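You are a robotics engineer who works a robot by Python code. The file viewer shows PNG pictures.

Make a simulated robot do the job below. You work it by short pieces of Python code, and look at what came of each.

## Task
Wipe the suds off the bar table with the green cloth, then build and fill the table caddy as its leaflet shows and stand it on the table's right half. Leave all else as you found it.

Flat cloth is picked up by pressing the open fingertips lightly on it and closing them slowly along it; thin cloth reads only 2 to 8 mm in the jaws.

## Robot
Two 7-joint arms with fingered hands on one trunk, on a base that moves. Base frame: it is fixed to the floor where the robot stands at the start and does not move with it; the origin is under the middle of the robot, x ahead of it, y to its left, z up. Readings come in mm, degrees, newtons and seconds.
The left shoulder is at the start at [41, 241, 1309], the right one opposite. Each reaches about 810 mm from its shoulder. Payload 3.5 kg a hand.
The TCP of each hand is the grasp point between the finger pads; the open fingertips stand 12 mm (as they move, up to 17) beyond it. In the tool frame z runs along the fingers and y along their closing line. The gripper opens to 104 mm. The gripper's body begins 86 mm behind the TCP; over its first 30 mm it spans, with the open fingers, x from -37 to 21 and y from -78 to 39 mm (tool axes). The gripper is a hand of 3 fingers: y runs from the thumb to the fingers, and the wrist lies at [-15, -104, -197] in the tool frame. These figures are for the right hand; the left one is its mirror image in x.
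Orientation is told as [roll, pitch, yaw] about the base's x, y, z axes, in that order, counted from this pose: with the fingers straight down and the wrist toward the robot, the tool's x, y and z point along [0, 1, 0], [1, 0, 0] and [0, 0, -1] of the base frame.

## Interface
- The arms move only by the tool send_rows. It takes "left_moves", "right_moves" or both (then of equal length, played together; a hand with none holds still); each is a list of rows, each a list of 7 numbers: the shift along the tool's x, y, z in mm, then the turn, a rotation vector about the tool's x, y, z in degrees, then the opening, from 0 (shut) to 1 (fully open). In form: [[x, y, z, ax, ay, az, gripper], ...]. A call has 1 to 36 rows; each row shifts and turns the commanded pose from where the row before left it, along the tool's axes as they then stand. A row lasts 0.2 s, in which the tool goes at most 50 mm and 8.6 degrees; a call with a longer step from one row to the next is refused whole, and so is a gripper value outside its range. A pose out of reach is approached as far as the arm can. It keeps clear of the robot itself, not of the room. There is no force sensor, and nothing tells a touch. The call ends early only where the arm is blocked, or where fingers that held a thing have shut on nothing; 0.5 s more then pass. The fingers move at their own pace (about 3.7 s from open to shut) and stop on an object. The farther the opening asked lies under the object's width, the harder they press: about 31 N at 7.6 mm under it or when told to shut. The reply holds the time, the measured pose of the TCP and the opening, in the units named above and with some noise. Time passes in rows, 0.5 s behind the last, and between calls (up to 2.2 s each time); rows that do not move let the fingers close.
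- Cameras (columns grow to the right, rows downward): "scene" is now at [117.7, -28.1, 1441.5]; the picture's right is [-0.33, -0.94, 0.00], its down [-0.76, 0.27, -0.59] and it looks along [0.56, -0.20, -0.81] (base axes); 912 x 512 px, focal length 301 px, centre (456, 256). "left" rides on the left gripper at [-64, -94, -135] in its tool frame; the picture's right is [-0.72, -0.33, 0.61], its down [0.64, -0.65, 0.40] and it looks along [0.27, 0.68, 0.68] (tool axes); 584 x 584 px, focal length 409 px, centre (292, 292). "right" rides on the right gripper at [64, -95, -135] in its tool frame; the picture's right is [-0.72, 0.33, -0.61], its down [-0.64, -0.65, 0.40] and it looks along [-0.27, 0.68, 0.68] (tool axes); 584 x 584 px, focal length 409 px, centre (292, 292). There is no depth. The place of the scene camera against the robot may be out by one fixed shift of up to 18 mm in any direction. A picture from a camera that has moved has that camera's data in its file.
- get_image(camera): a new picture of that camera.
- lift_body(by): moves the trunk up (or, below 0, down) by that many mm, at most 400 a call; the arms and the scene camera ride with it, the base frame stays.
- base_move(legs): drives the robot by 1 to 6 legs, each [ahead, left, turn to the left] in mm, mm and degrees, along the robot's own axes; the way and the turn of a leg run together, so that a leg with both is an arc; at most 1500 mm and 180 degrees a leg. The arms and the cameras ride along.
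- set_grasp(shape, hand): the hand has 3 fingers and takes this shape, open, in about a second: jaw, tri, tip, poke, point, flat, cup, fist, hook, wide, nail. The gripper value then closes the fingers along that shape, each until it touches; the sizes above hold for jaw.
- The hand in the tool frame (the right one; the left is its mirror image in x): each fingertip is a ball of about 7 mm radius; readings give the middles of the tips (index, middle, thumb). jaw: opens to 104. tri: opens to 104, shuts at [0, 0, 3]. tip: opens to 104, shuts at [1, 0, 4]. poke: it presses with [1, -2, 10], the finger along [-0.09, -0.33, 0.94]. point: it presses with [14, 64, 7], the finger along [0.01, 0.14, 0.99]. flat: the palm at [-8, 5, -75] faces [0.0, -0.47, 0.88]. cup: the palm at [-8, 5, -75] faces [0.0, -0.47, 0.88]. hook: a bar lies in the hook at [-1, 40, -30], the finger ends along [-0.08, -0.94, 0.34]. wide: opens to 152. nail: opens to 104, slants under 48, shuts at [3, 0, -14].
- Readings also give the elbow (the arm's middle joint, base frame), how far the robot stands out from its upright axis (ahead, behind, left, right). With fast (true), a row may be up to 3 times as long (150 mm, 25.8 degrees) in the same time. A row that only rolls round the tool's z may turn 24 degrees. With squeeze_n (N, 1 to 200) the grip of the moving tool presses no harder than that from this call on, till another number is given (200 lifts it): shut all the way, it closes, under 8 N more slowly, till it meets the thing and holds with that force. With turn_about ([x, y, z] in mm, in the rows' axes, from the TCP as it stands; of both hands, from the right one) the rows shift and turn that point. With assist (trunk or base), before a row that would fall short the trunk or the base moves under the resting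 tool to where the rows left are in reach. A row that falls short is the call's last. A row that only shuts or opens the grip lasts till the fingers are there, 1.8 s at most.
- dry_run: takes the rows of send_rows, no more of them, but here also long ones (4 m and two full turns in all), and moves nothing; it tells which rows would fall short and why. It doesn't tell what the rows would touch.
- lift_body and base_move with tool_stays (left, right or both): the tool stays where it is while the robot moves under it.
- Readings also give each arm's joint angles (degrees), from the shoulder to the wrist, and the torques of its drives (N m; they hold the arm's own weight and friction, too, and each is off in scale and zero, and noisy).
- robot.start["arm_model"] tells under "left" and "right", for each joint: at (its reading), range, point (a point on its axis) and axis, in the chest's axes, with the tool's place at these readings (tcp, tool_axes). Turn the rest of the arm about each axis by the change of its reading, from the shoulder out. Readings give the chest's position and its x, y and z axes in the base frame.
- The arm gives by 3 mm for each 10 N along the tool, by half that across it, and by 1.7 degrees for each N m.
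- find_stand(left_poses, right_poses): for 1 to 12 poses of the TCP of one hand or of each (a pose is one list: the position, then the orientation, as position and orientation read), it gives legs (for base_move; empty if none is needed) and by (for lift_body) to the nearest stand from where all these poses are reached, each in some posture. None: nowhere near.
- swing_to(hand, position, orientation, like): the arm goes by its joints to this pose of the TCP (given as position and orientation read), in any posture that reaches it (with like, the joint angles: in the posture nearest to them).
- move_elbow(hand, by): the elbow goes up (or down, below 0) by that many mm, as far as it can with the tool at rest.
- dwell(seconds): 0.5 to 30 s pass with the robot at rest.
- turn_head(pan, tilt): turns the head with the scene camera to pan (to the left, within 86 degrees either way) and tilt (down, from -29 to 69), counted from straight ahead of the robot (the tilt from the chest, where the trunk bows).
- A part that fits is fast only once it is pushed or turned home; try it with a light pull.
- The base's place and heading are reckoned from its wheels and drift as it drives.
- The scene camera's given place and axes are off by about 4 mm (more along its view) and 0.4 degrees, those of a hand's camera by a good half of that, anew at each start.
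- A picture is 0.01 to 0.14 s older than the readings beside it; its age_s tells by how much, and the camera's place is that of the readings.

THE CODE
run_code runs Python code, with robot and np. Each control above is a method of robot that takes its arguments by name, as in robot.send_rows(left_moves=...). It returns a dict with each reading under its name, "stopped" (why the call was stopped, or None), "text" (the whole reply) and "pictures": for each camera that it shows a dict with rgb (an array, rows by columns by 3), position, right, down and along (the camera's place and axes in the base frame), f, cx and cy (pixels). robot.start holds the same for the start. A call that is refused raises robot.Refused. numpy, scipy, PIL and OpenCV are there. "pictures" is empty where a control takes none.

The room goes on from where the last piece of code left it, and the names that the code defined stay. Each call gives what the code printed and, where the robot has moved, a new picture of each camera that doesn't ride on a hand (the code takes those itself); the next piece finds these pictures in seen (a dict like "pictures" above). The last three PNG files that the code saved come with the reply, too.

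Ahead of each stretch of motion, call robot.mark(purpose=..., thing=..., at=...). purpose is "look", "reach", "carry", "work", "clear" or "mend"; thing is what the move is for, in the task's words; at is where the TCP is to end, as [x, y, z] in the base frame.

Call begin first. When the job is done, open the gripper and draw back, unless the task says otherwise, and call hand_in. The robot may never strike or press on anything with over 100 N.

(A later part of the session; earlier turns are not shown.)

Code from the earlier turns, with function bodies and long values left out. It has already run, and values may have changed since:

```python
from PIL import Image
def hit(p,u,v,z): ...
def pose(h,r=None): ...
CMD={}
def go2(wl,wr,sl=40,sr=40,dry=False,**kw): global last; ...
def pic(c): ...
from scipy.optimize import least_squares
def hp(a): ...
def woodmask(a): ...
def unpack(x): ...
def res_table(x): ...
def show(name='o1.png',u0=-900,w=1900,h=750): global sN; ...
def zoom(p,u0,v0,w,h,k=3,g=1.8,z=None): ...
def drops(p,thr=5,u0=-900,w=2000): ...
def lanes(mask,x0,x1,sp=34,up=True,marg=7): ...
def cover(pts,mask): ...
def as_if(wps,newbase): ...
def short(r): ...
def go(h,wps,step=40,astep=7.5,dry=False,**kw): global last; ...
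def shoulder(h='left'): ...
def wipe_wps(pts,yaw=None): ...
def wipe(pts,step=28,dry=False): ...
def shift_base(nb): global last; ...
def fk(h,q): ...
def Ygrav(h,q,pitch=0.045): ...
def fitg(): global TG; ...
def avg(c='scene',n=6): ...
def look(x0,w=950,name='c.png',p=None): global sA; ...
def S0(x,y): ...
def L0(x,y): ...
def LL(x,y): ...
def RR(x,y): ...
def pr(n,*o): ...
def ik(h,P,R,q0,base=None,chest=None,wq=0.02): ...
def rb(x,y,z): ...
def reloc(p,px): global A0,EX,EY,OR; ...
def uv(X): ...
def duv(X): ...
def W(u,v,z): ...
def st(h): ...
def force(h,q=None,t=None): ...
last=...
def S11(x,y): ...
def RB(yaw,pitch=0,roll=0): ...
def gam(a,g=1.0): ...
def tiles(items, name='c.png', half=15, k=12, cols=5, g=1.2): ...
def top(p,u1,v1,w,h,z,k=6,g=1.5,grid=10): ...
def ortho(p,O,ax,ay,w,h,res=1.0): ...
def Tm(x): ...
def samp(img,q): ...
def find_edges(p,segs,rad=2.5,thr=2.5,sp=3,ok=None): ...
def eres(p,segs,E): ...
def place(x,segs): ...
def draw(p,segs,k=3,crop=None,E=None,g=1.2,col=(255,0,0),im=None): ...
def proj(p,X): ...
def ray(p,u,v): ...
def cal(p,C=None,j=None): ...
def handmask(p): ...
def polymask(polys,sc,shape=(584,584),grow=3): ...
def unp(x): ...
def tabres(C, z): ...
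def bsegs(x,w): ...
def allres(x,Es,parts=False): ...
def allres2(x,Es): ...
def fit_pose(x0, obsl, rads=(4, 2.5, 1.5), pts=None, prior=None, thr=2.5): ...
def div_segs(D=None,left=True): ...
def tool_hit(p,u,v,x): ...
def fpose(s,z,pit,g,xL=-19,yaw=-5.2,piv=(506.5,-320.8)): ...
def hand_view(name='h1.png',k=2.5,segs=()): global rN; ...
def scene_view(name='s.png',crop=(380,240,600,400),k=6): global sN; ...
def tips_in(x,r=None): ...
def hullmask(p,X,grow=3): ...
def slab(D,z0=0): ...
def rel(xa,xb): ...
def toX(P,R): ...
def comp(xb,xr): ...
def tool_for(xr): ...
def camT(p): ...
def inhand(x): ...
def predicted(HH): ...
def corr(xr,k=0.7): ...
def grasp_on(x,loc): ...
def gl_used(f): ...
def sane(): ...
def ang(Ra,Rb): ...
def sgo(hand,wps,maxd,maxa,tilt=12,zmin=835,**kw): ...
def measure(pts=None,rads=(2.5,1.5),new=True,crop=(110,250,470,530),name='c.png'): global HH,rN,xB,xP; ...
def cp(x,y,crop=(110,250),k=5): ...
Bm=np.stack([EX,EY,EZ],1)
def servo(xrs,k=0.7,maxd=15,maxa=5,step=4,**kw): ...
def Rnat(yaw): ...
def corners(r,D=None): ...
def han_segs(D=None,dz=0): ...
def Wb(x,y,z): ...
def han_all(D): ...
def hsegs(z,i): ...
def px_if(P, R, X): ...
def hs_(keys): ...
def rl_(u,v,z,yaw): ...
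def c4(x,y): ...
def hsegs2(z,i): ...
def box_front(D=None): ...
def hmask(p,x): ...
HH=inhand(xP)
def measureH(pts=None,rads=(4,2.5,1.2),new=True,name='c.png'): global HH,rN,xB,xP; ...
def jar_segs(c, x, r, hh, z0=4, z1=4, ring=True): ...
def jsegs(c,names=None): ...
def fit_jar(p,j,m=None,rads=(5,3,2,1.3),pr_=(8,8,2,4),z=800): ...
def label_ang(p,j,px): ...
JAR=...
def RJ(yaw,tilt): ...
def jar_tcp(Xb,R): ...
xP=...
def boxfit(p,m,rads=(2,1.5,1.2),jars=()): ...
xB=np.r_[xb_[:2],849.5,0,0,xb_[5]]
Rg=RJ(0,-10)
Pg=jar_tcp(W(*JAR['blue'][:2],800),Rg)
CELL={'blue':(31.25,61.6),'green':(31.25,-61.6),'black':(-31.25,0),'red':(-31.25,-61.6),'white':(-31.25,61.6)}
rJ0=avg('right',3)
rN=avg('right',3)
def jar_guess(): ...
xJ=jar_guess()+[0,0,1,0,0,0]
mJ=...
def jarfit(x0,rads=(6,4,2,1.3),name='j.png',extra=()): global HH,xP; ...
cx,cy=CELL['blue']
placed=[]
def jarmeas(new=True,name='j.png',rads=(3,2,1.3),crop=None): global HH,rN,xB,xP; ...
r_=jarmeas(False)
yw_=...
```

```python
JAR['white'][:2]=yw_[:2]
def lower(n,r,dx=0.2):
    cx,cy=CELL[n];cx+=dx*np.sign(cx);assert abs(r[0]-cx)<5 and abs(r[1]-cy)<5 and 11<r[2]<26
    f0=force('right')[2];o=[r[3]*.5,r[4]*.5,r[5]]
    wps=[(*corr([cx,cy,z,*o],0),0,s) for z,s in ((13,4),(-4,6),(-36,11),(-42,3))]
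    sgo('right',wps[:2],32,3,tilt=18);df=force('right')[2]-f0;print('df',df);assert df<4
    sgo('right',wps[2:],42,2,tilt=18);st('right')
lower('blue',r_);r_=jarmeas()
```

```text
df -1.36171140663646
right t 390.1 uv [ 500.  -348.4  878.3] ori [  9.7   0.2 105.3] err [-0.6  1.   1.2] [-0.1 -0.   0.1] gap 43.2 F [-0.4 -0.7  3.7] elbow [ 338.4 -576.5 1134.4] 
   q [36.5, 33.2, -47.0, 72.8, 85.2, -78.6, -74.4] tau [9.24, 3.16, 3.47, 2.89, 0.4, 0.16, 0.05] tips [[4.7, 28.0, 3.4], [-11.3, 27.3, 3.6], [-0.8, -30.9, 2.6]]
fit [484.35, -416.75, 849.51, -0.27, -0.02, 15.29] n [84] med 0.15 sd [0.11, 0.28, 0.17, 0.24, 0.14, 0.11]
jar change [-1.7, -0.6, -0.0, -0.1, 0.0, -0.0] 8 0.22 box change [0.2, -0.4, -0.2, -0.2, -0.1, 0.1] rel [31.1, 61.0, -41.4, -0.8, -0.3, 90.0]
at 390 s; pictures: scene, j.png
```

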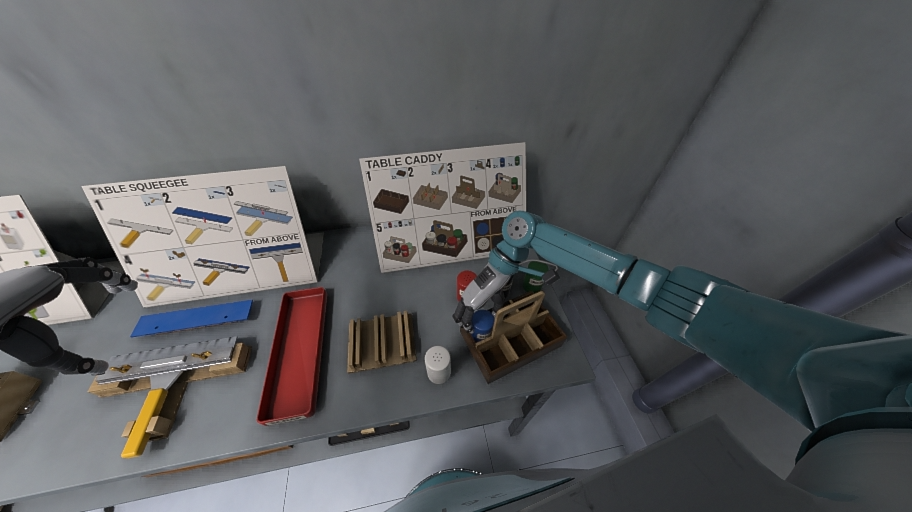

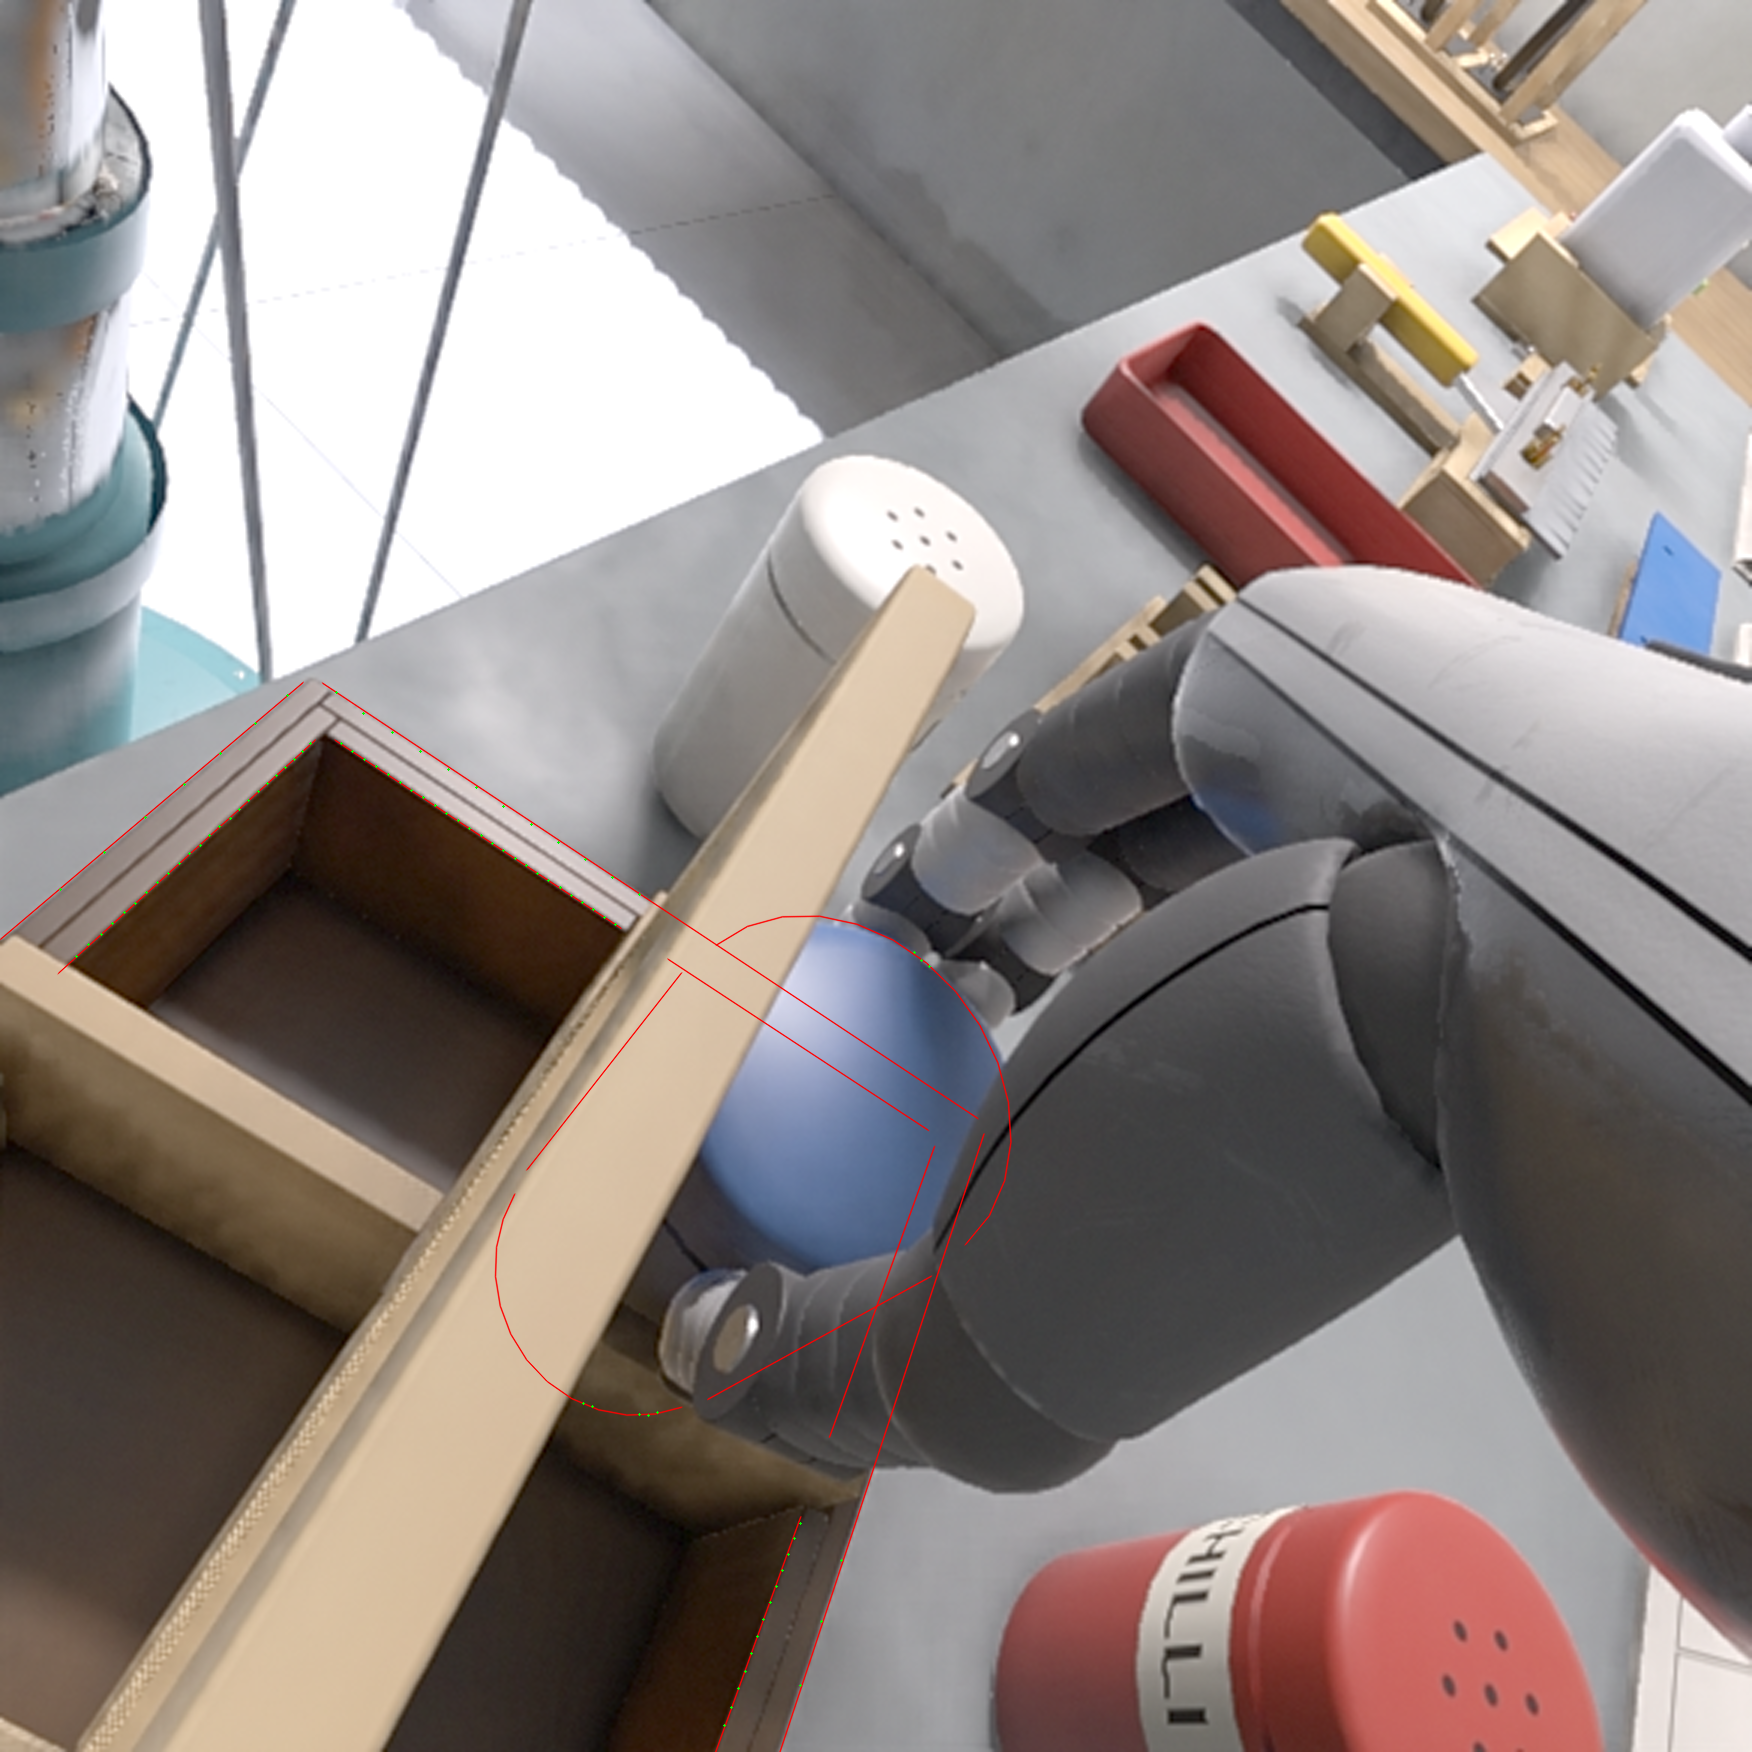

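```python
sN=avg('scene',4)
for q in [(596,290),(630,345),(668,408),(648,398)]: print(q,uv(hit(cal(sN),*q,0)))
Rg=RJ(90,-10);Pg=jar_tcp(W(*JAR['green'][:2],800),Rg)
for P_,R_ in ((Pg,Rg),(Wb(31,-61.6,940),RJ(105,-10)),(Wb(-31,0,1050),RJ(105,14))):
    q_,e_,el_=ik('right',P_,R_,last['right_joint angles']);print(q_,e_,uv(el_))
print(last['stands out'])
```

```text
(596, 290) [ 1021.  -1213.4     0. ]
(630, 345) [  677.2 -1225.3     0. ]
(668, 408) [  375.7 -1231.6     0. ]
(648, 398) [  429.9 -1167.9     0. ]
[  56.6   26.4  -23.    11.4   70.3  -83.5 -109.1] 14.80802613121122 [ 408.4 -538.9 1201.8]
[ 51.2  51.2 -63.4  69.9 107.8 -80.1 -85.3] 0.0023601368308180837 [ 352.2 -644.4 1213.6]
[ 22.   75.9 -32.7 124.5  98.6 -57.2 -67.6] 0.002512694306070377 [ 252.1 -731.7 1266.6]
[503.0, 240.0, 590.0, 465.0]
at 390 s; pictures: none, as the robot has not moved
```

```python
placed=['blue'];Pc,Rc=CMD['right']
Rg=RJ(57,-10);Pg=jar_tcp(W(*JAR['green'][:2],800),Rg)
wp=[(Pc+[0,0,34],Rc,0.62,17),(Wb(75,40,925),RJ(103,-10),0.66,30),(W(600,-470,925),RJ(68,-10),0.68,36),(Pg+[0,0,40],Rg,0.68,25)]
d_=go('right',wp+[(Pg,Rg,0.6)],dry=True);print(d_);assert d_.startswith('every')
robot.mark(purpose='clear',thing='blue jar',at=(Pc+[0,0,34]).tolist())
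sgo('right',[(Pc,Rc,0.6)],5,2,tilt=15)
robot.mark(purpose='reach',thing='green jar',at=Pg.tolist())
sgo('right',wp,230,55,tilt=15,astep=8.4);st('right')
mOJ=polymask([[(605,1460),(650,1360),(745,1328),(900,1270),(960,1180),(1040,1040),(915,990),(830,910),(920,780),(1030,680),(1200,610),(1300,565),(1752,620),(1752,1680),(1470,1250),(1110,1470),(1000,1530),(820,1572),(620,1510)]],3,grow=2)
rN=avg('right',3);yg_=fit_jar(rN,JAR['green'],mOJ,pr_=(8,8,.3,.5));Image.fromarray(draw(cal(rN),jsegs(cal(rN),['red','black','green']),2.5)).save('h1.png')
```

```text
every row is in reach n=13
right t 394.2 uv [ 615.1 -517.6  910.1] ori [10.1  0.5 57. ] err [-1.6  1.1 -0.9] [-0.4  0.4 -0. ] gap 68.8 F [-0.   0.6  1.2] elbow [ 328.9 -633.3 1169.8] 
   q [36.5, 45.7, -32.3, 57.5, 91.7, -66.5, -59.5] tau [9.45, 7.58, 4.09, 2.76, 0.5, 0.13, 0.04] tips [[6.3, 42.2, 4.3], [-10.3, 41.1, 3.7], [0.3, -42.7, 3.5]]
  jar [620.5, -521.5, 25.7, 82.2] 68 0.18
at 394 s; pictures: scene, h1.png
```

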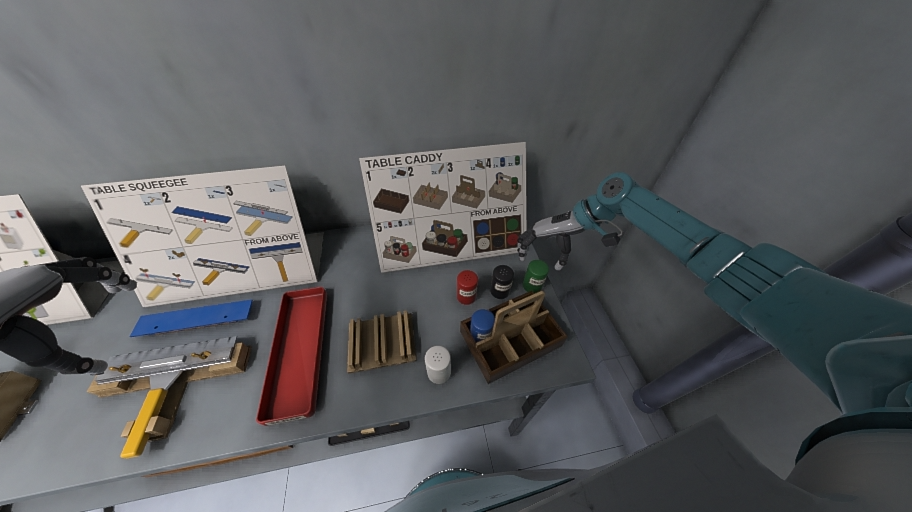

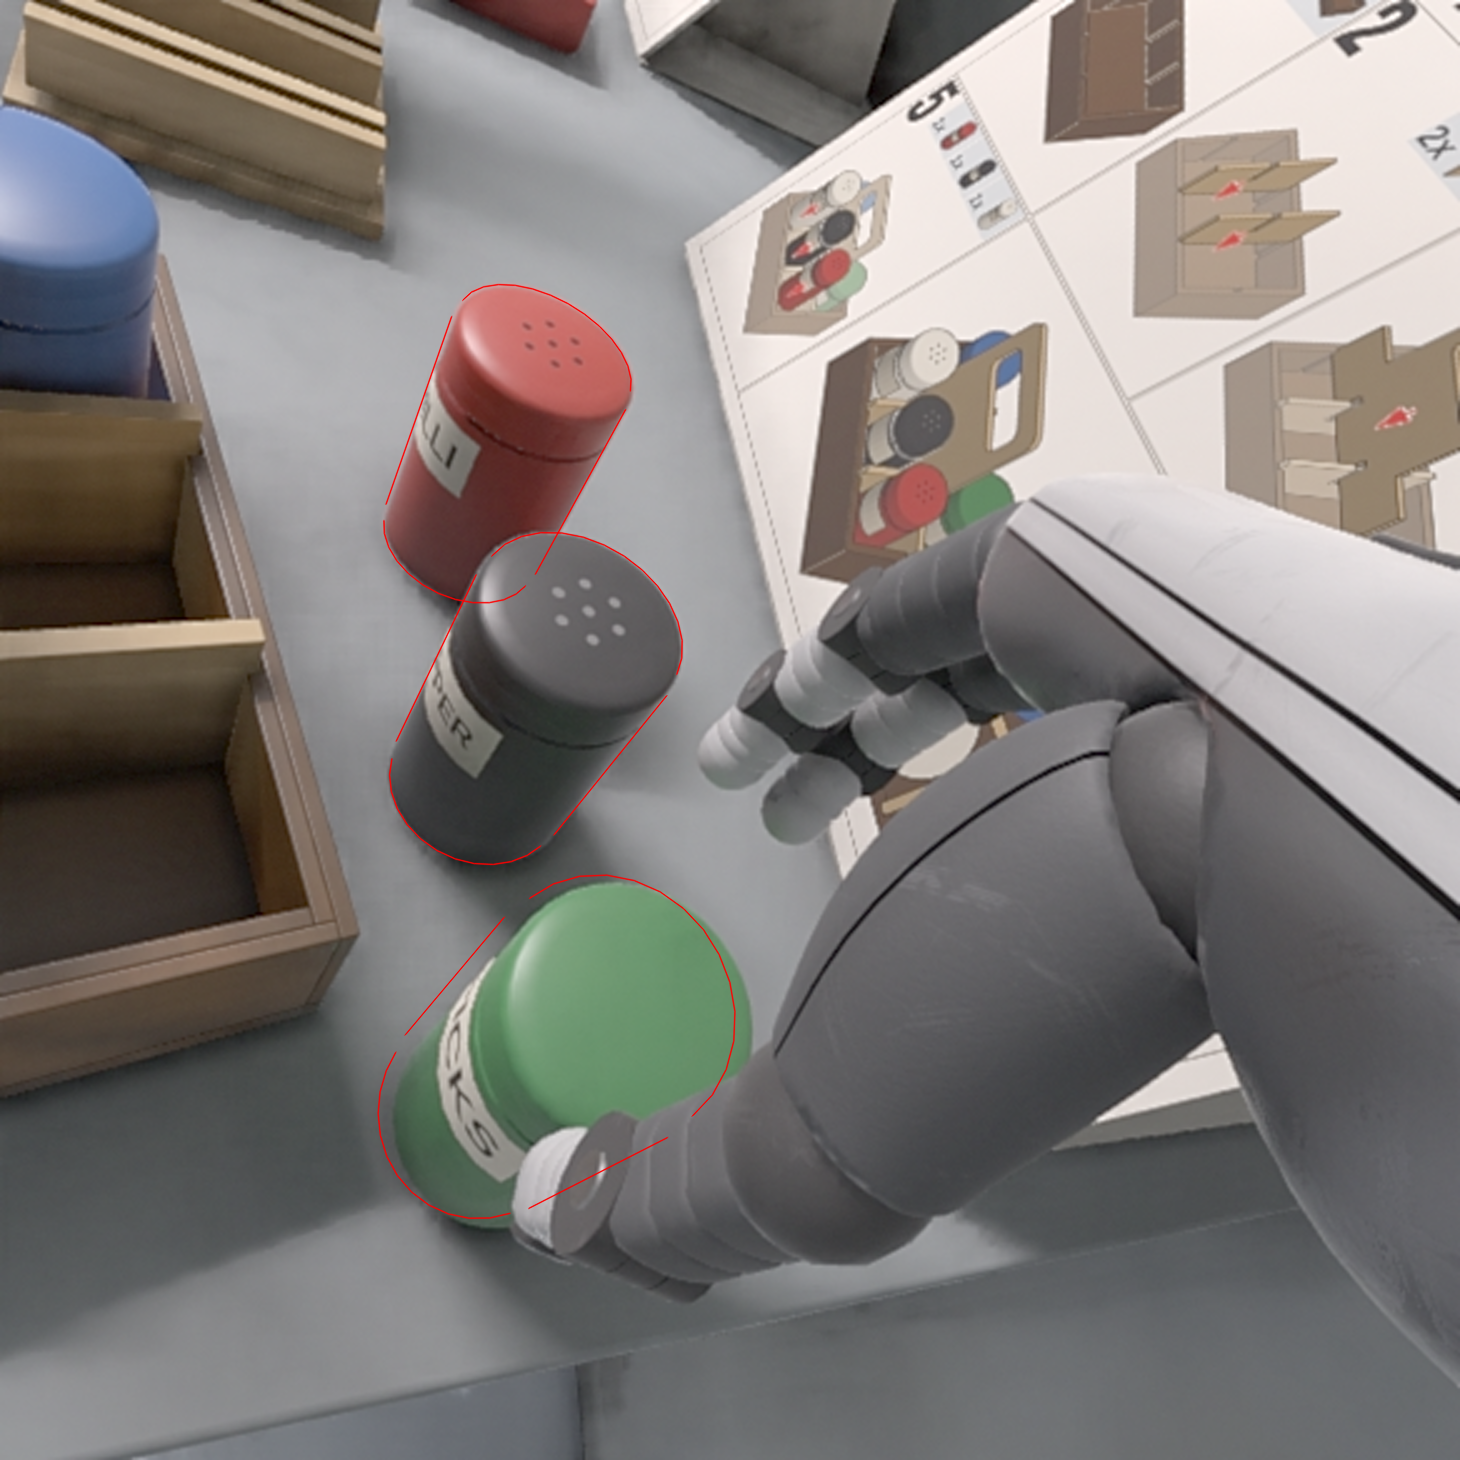

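```python
JAR['green'][:2]=yg_[:2]
def grab(n,Rg,up=72):
    global rN
    Pg=jar_tcp(W(*JAR[n][:2],800),Rg)+Bm@[1,0,1]
    sgo('right',[(Pg+[0,0,24],Rg,0.68,16),(Pg+[0,0,10],Rg,0.66,14),(Pg,Rg,0.6,6),(Pg,Rg,0.0)],48,2,tilt=18,squeeze_n=15)
    print('gap',last['right_finger_gap']);assert 40<last['right_finger_gap']<54
    robot.mark(purpose='carry',thing=n+' jar',at=Wb(*CELL[n],879).tolist())
    sgo('right',[(Pg+[0,0,8],Rg,0,8),(Pg+[0,0,up],Rg,0,22)],up+6,2,tilt=18,squeeze_n=16);st('right')
    rN=avg('right',3);jarfit(jar_guess(),name='j0.png')
grab('green',Rg)
cx,cy=CELL['green']
servo([[cx+12,cy-8,24,0,0,0,28],[cx+.7,cy,19,0,0,0,8]],k=0.3,maxd=130,maxa=20,tilt=15)
r_=jarmeas()
```

```text
gap 43.4
right t 398.1 uv [ 619.6 -519.   944.2] ori [ 9.7  0.3 57.1] err [-1.5  1.8  0.2] [-0.4 -0.1  0.1] gap 42.6 F [ 0.2 -0.3  0.3] elbow [ 330.6 -645.9 1180.9] 
   q [37.5, 48.8, -32.6, 62.7, 92.3, -67.9, -55.3] tau [10.0, 6.96, 4.84, 2.16, 0.76, 0.1, 0.05] tips [[6.1, 28.9, 3.8], [-11.1, 27.3, 4.7], [0.3, -30.6, 3.1]]
jar [616.5, -518.0, 872.5, -0.0, 1.7, 0.0] change [-3.4, 1.8, -0.7, -0.0, 1.7, 0.0] 67 0.25 rel [100.8, -132.6, 22.3, 0.2, 1.8, -15.3]
right t 399.8 uv [ 533.3 -466.4  941.9] ori [ 8.2 -0.7 72.4] err [-0.5  2.5  1.4] [-0.  -0.1  0.1] gap 42.6 F [-0.2 -0.2  0.4] elbow [ 280.6 -674.1 1177.3] 
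   q [24.4, 55.3, -32.0, 87.7, 93.6, -65.5, -54.4] tau [7.24, 8.15, 5.33, 2.55, 0.72, 0.3, 0.14] tips [[6.1, 28.9, 3.8], [-11.1, 27.3, 4.7], [0.3, -30.6, 3.1]]
fit [485.84, -416.97, 850.06, -0.2, -0.29, 15.19] n [159] med 0.15 sd [0.04, 0.05, 0.25, 0.14, 0.16, 0.04]
jar change [0.1, -0.3, -1.1, -1.0, 1.3, -0.0] 67 0.25 box change [1.5, -0.2, 0.5, 0.1, -0.3, -0.1] rel [33.7, -59.2, 19.1, -0.8, 1.4, 0.3]
at 400 s; pictures: scene, j0.png, j.png
```

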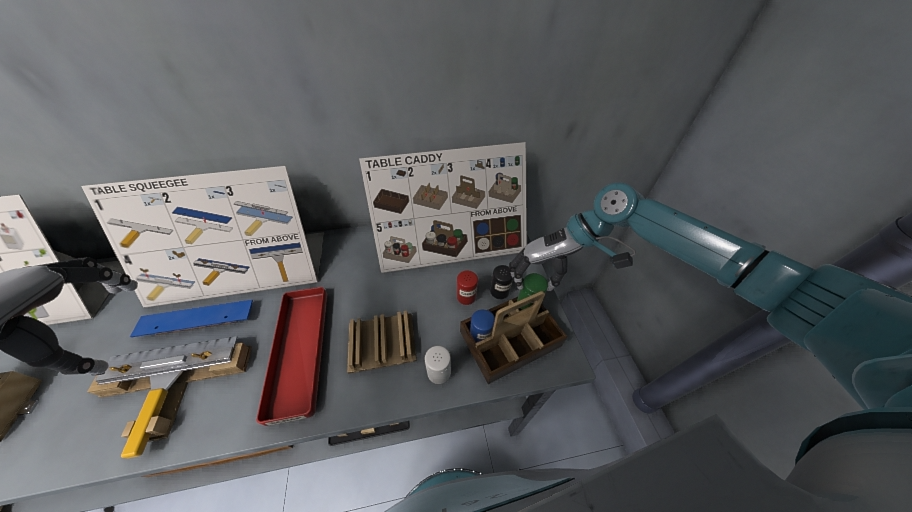

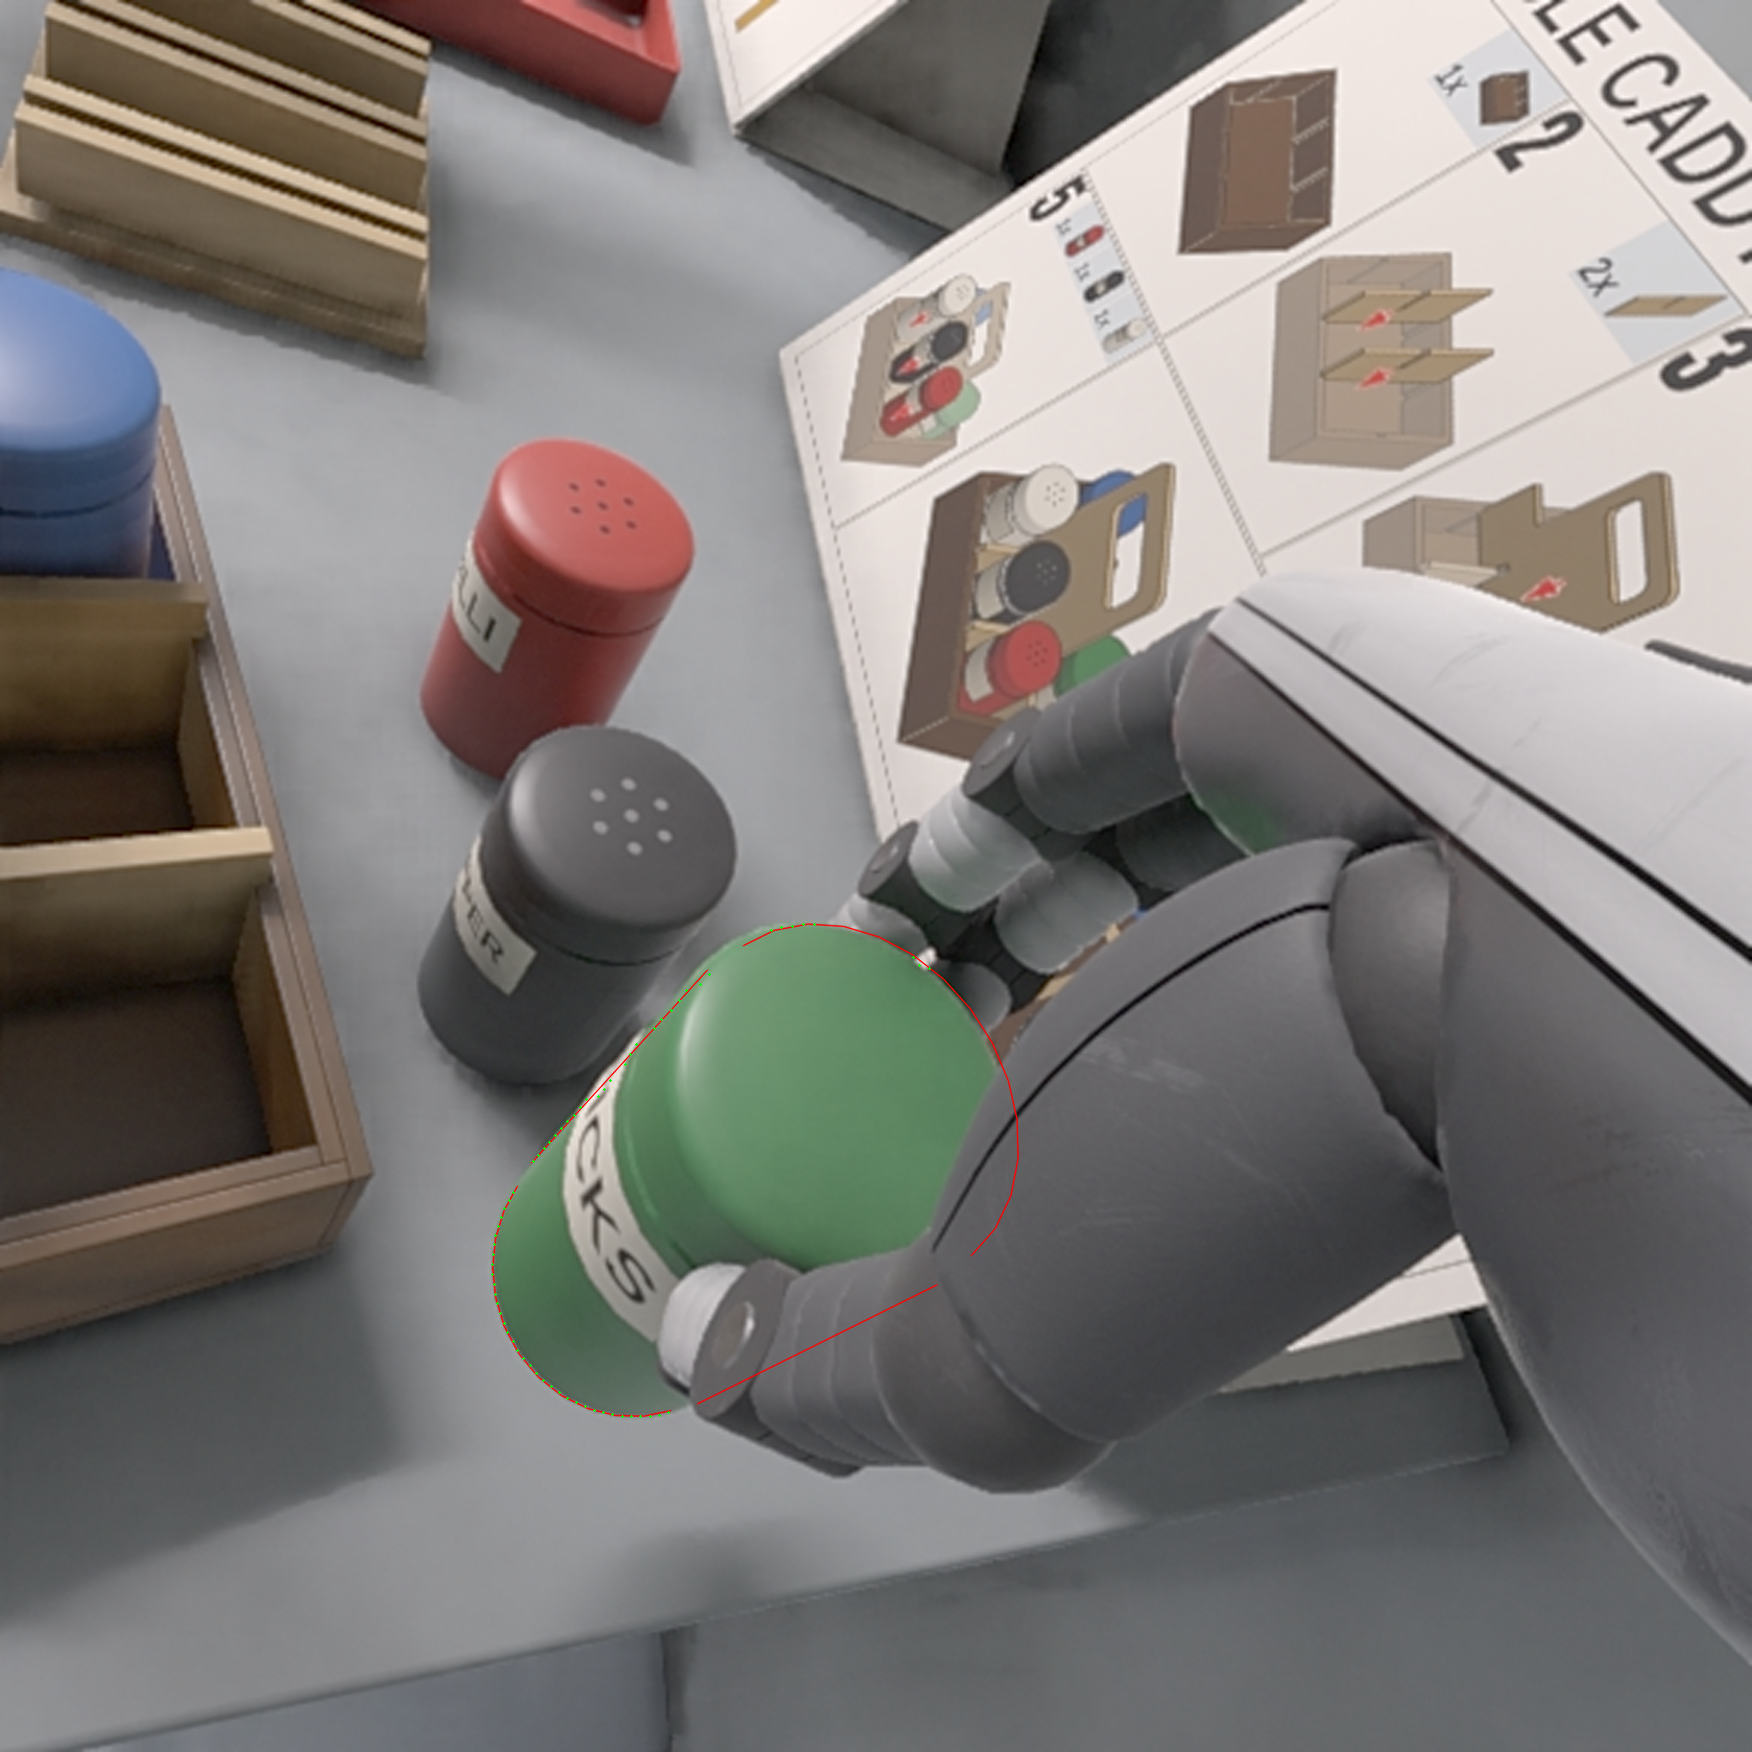

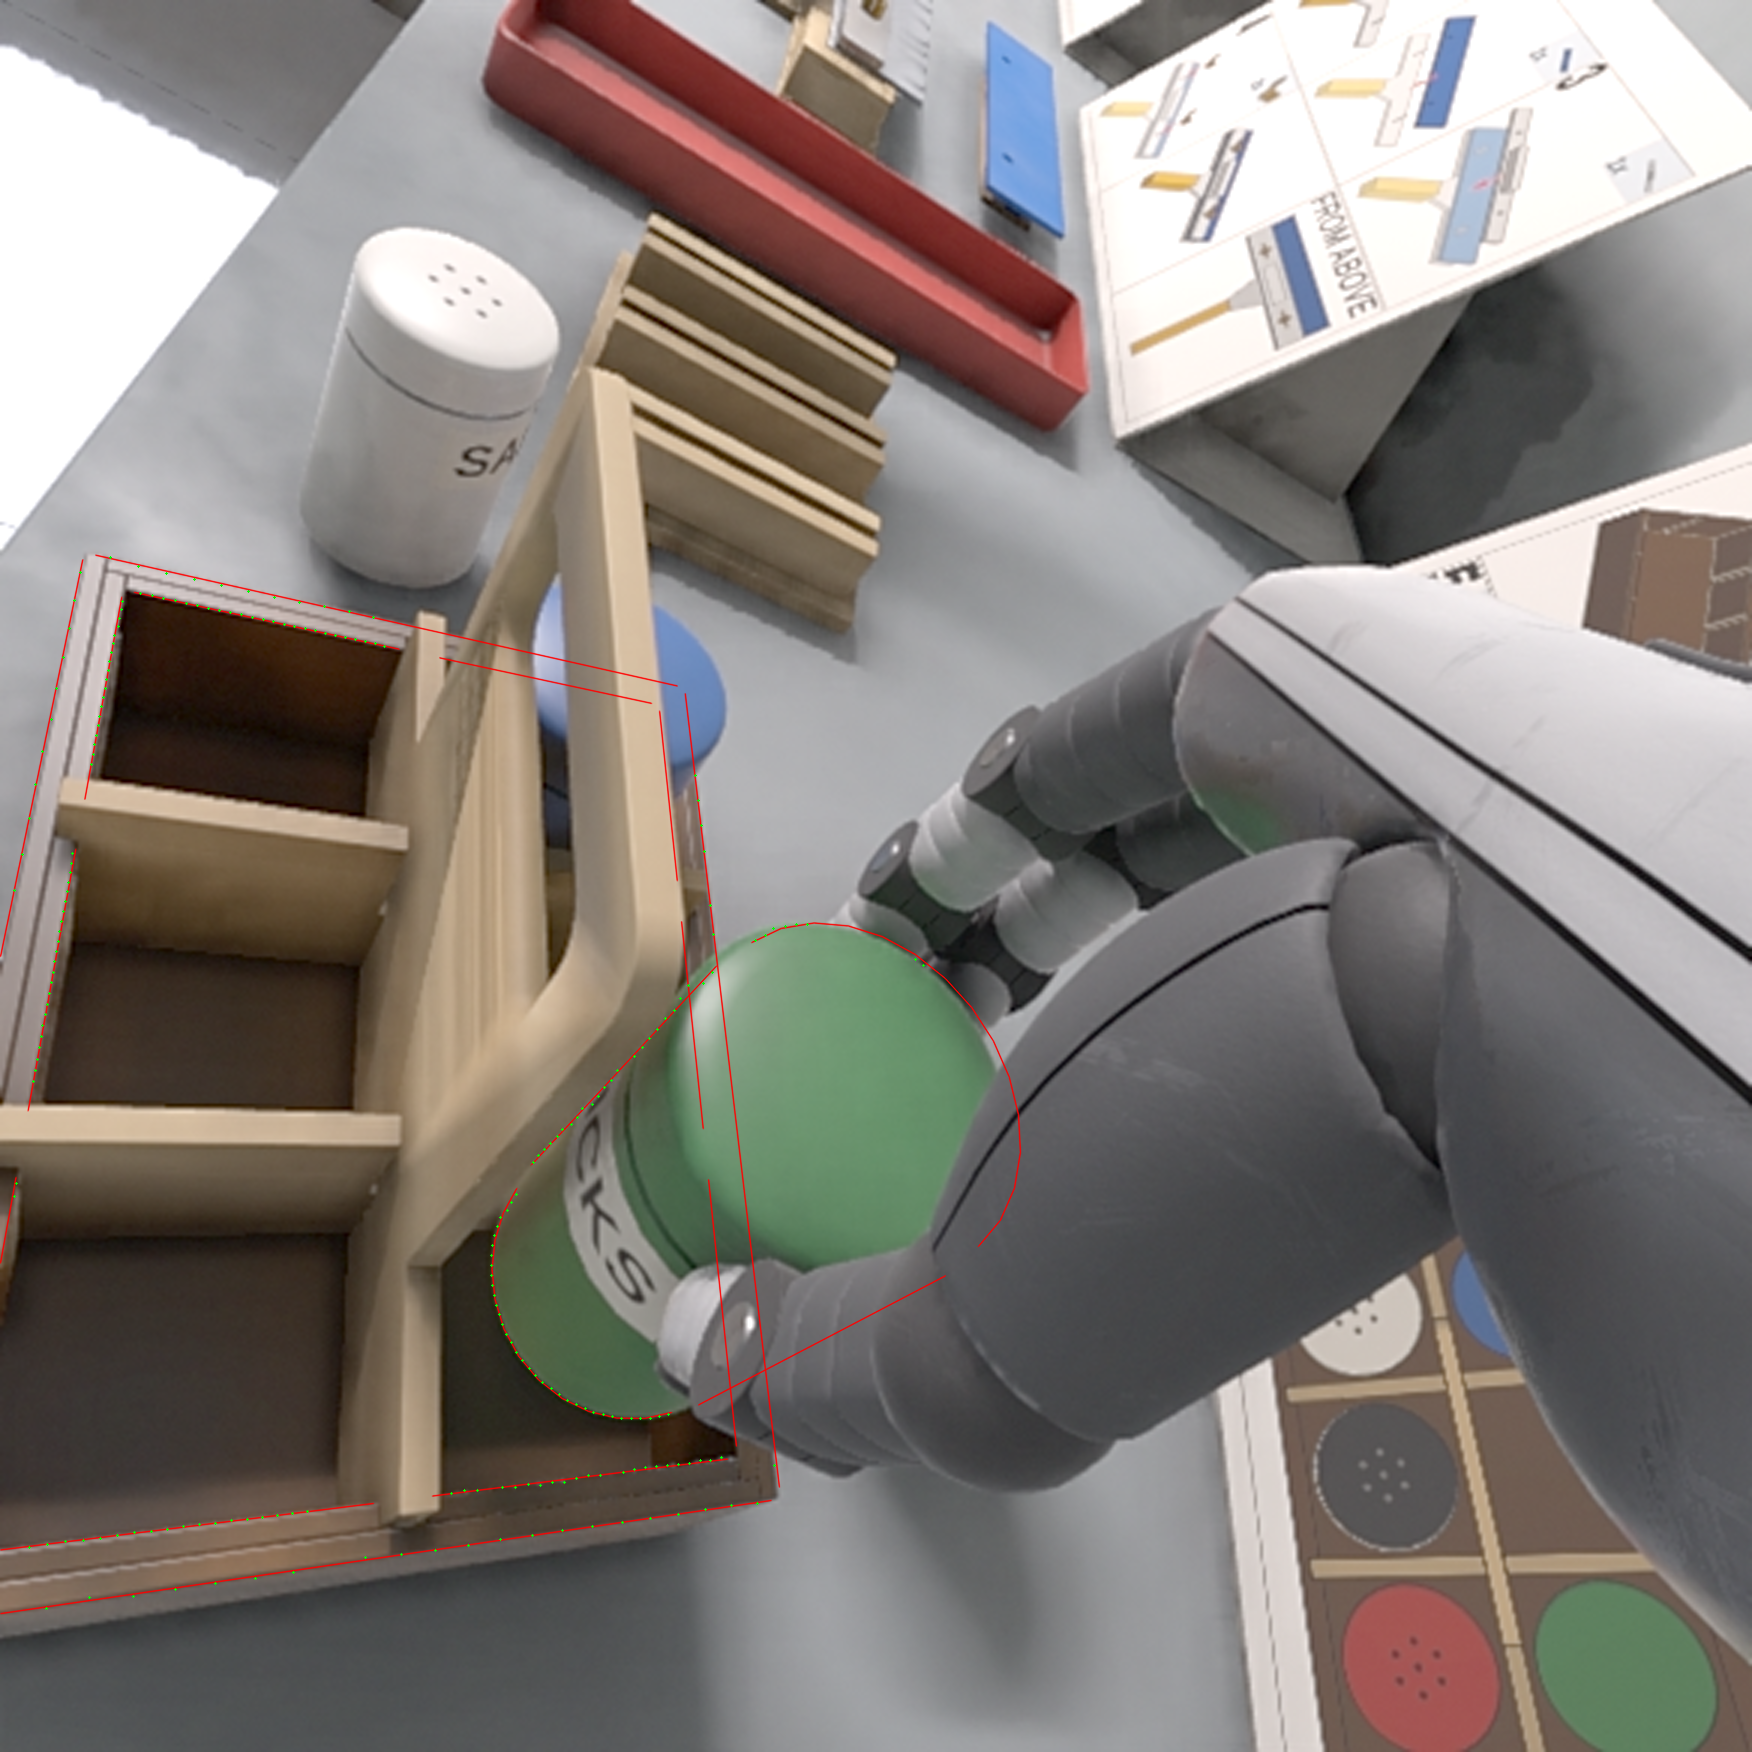

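```python
def lower(n,r,dx=0.2,k=0.5):
    cx,cy=CELL[n];cx+=dx*np.sign(cx);assert abs(r[0]-cx)<5 and abs(r[1]-cy)<5 and 11<r[2]<26
    f0=force('right')[2];o=[r[3]*.5,r[4]*.5,r[5]];bias=k*(Bm@[1.1,0,0.8])
    wps=[(corr([cx,cy,z,*o],k)[0]+bias,corr([cx,cy,z,*o],k)[1],0,s) for z,s in ((13,3),(-4,6),(-36,11),(-42.3,3))]
    sgo('right',wps[:2],32,3,tilt=18);df=force('right')[2]-f0;print('df',df);assert df<4
    sgo('right',wps[2:],42,2,tilt=18);st('right')
lower('green',r_);hand_view('h1.png',2)
```

```text
df 1.3436591429940823
right t 402.6 uv [ 531.7 -471.7  878.5] ori [ 7.9 -1.3 72.4] err [-0.5 -0.3 -1.7] [-0.1  0.1  0. ] gap 42.6 F [-0.4 -0.1  1.1] elbow [ 282.2 -655.  1152.7] 
   q [22.0, 49.7, -32.8, 77.5, 93.1, -62.1, -64.5] tau [7.65, 7.44, 4.56, 2.5, 0.62, 0.18, 0.06] tips [[6.1, 28.9, 3.8], [-11.1, 27.3, 4.7], [0.3, -30.6, 3.1]]
at 403 s; pictures: scene, h1.png
```

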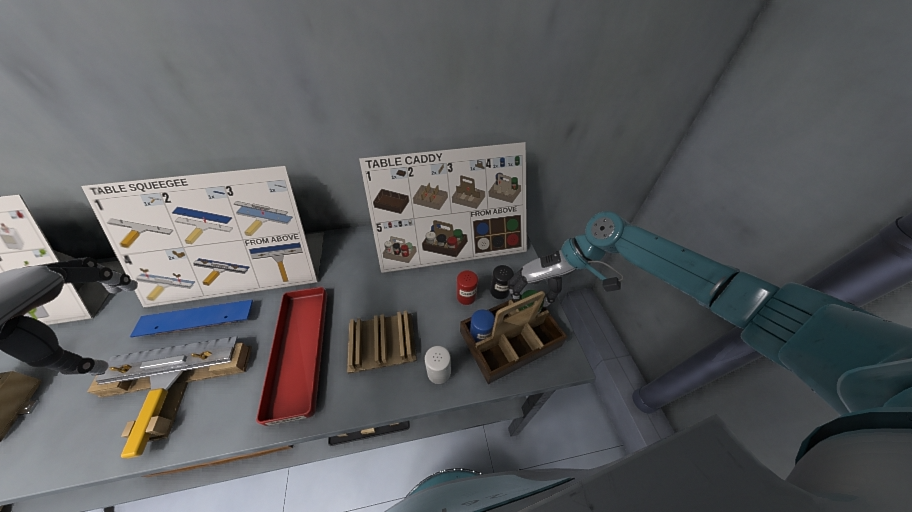

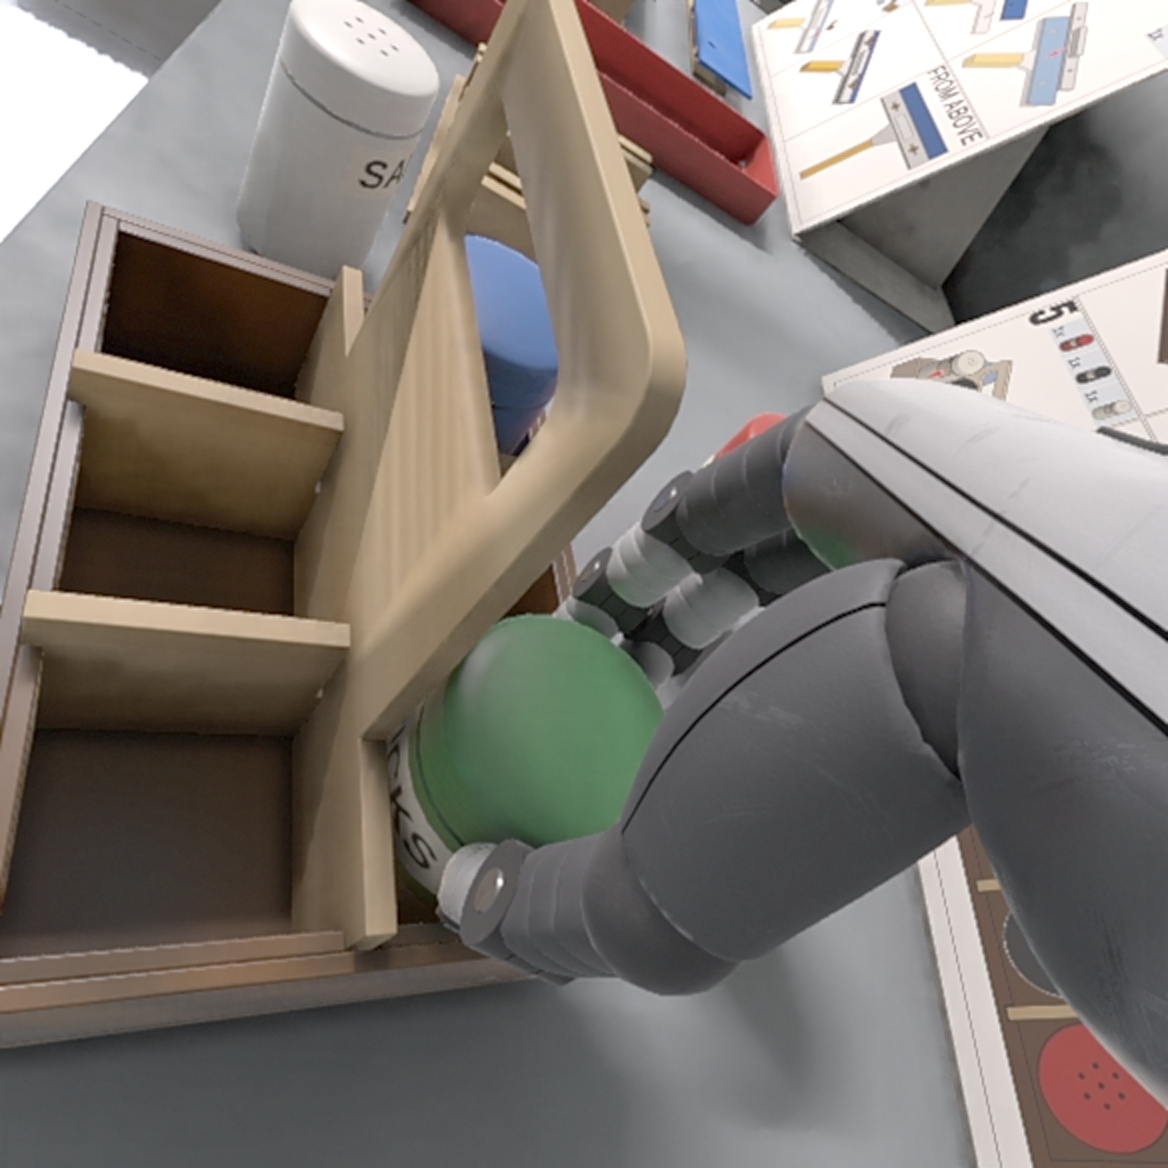

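```python
placed=['blue','green'];Pc,Rc=CMD['right'];xB=np.array([485.1,-417,849.5,0,0,15.2])
Rg=RJ(90,14);Pg=jar_tcp(W(*JAR['black'][:2],800),Rg)+Bm@[1,0,1]
wp=[(Pc+[0,0,34],Rc,0.62,17),(W(575,-455,925),RJ(80,0),0.66,25),(Pg+[0,0,40],Rg,0.68,20)]
d_=go('right',wp+[(Pg,Rg,0.6),(Pg+[0,0,180],Rg,0),(Wb(-33,0,1052),RJ(105,14),0),(Wb(-33,0,879),RJ(105,14),0)],50,8.4,dry=True);print(d_);assert d_.startswith('every')
robot.mark(purpose='clear',thing='green jar',at=(Pc+[0,0,34]).tolist())
sgo('right',[(Pc,Rc,0.6)],5,2,tilt=15)
robot.mark(purpose='reach',thing='black jar',at=Pg.tolist())
sgo('right',wp,130,35,tilt=16,astep=8.4);st('right')
rN=avg('right',3);yg_=fit_jar(rN,JAR['black'],mOJ,pr_=(8,8,.3,.5));Image.fromarray(draw(cal(rN),jsegs(cal(rN),['red','black']),2.5)).save('h1.png')
```

```text
every row is in reach n=20
right t 405.7 uv [ 616.5 -431.4  910.8] ori [-14.    0.2  89.9] err [-2.4 -0.4 -1.2] [-0.2  0.  -0.1] gap 69.8 F [-1.1 -0.2  2.2] elbow [ 323.9 -622.  1150.2] 
   q [33.3, 42.6, -35.6, 74.3, 83.8, -61.1, -82.2] tau [8.83, 5.99, 4.64, 2.92, 0.47, 0.38, 0.15] tips [[7.5, 41.9, 3.8], [-11.2, 41.8, 3.7], [0.1, -43.3, 2.8]]
  jar [618.0, -430.0, 25.4, 82.9] 103 0.4
at 406 s; pictures: scene, h1.png
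```

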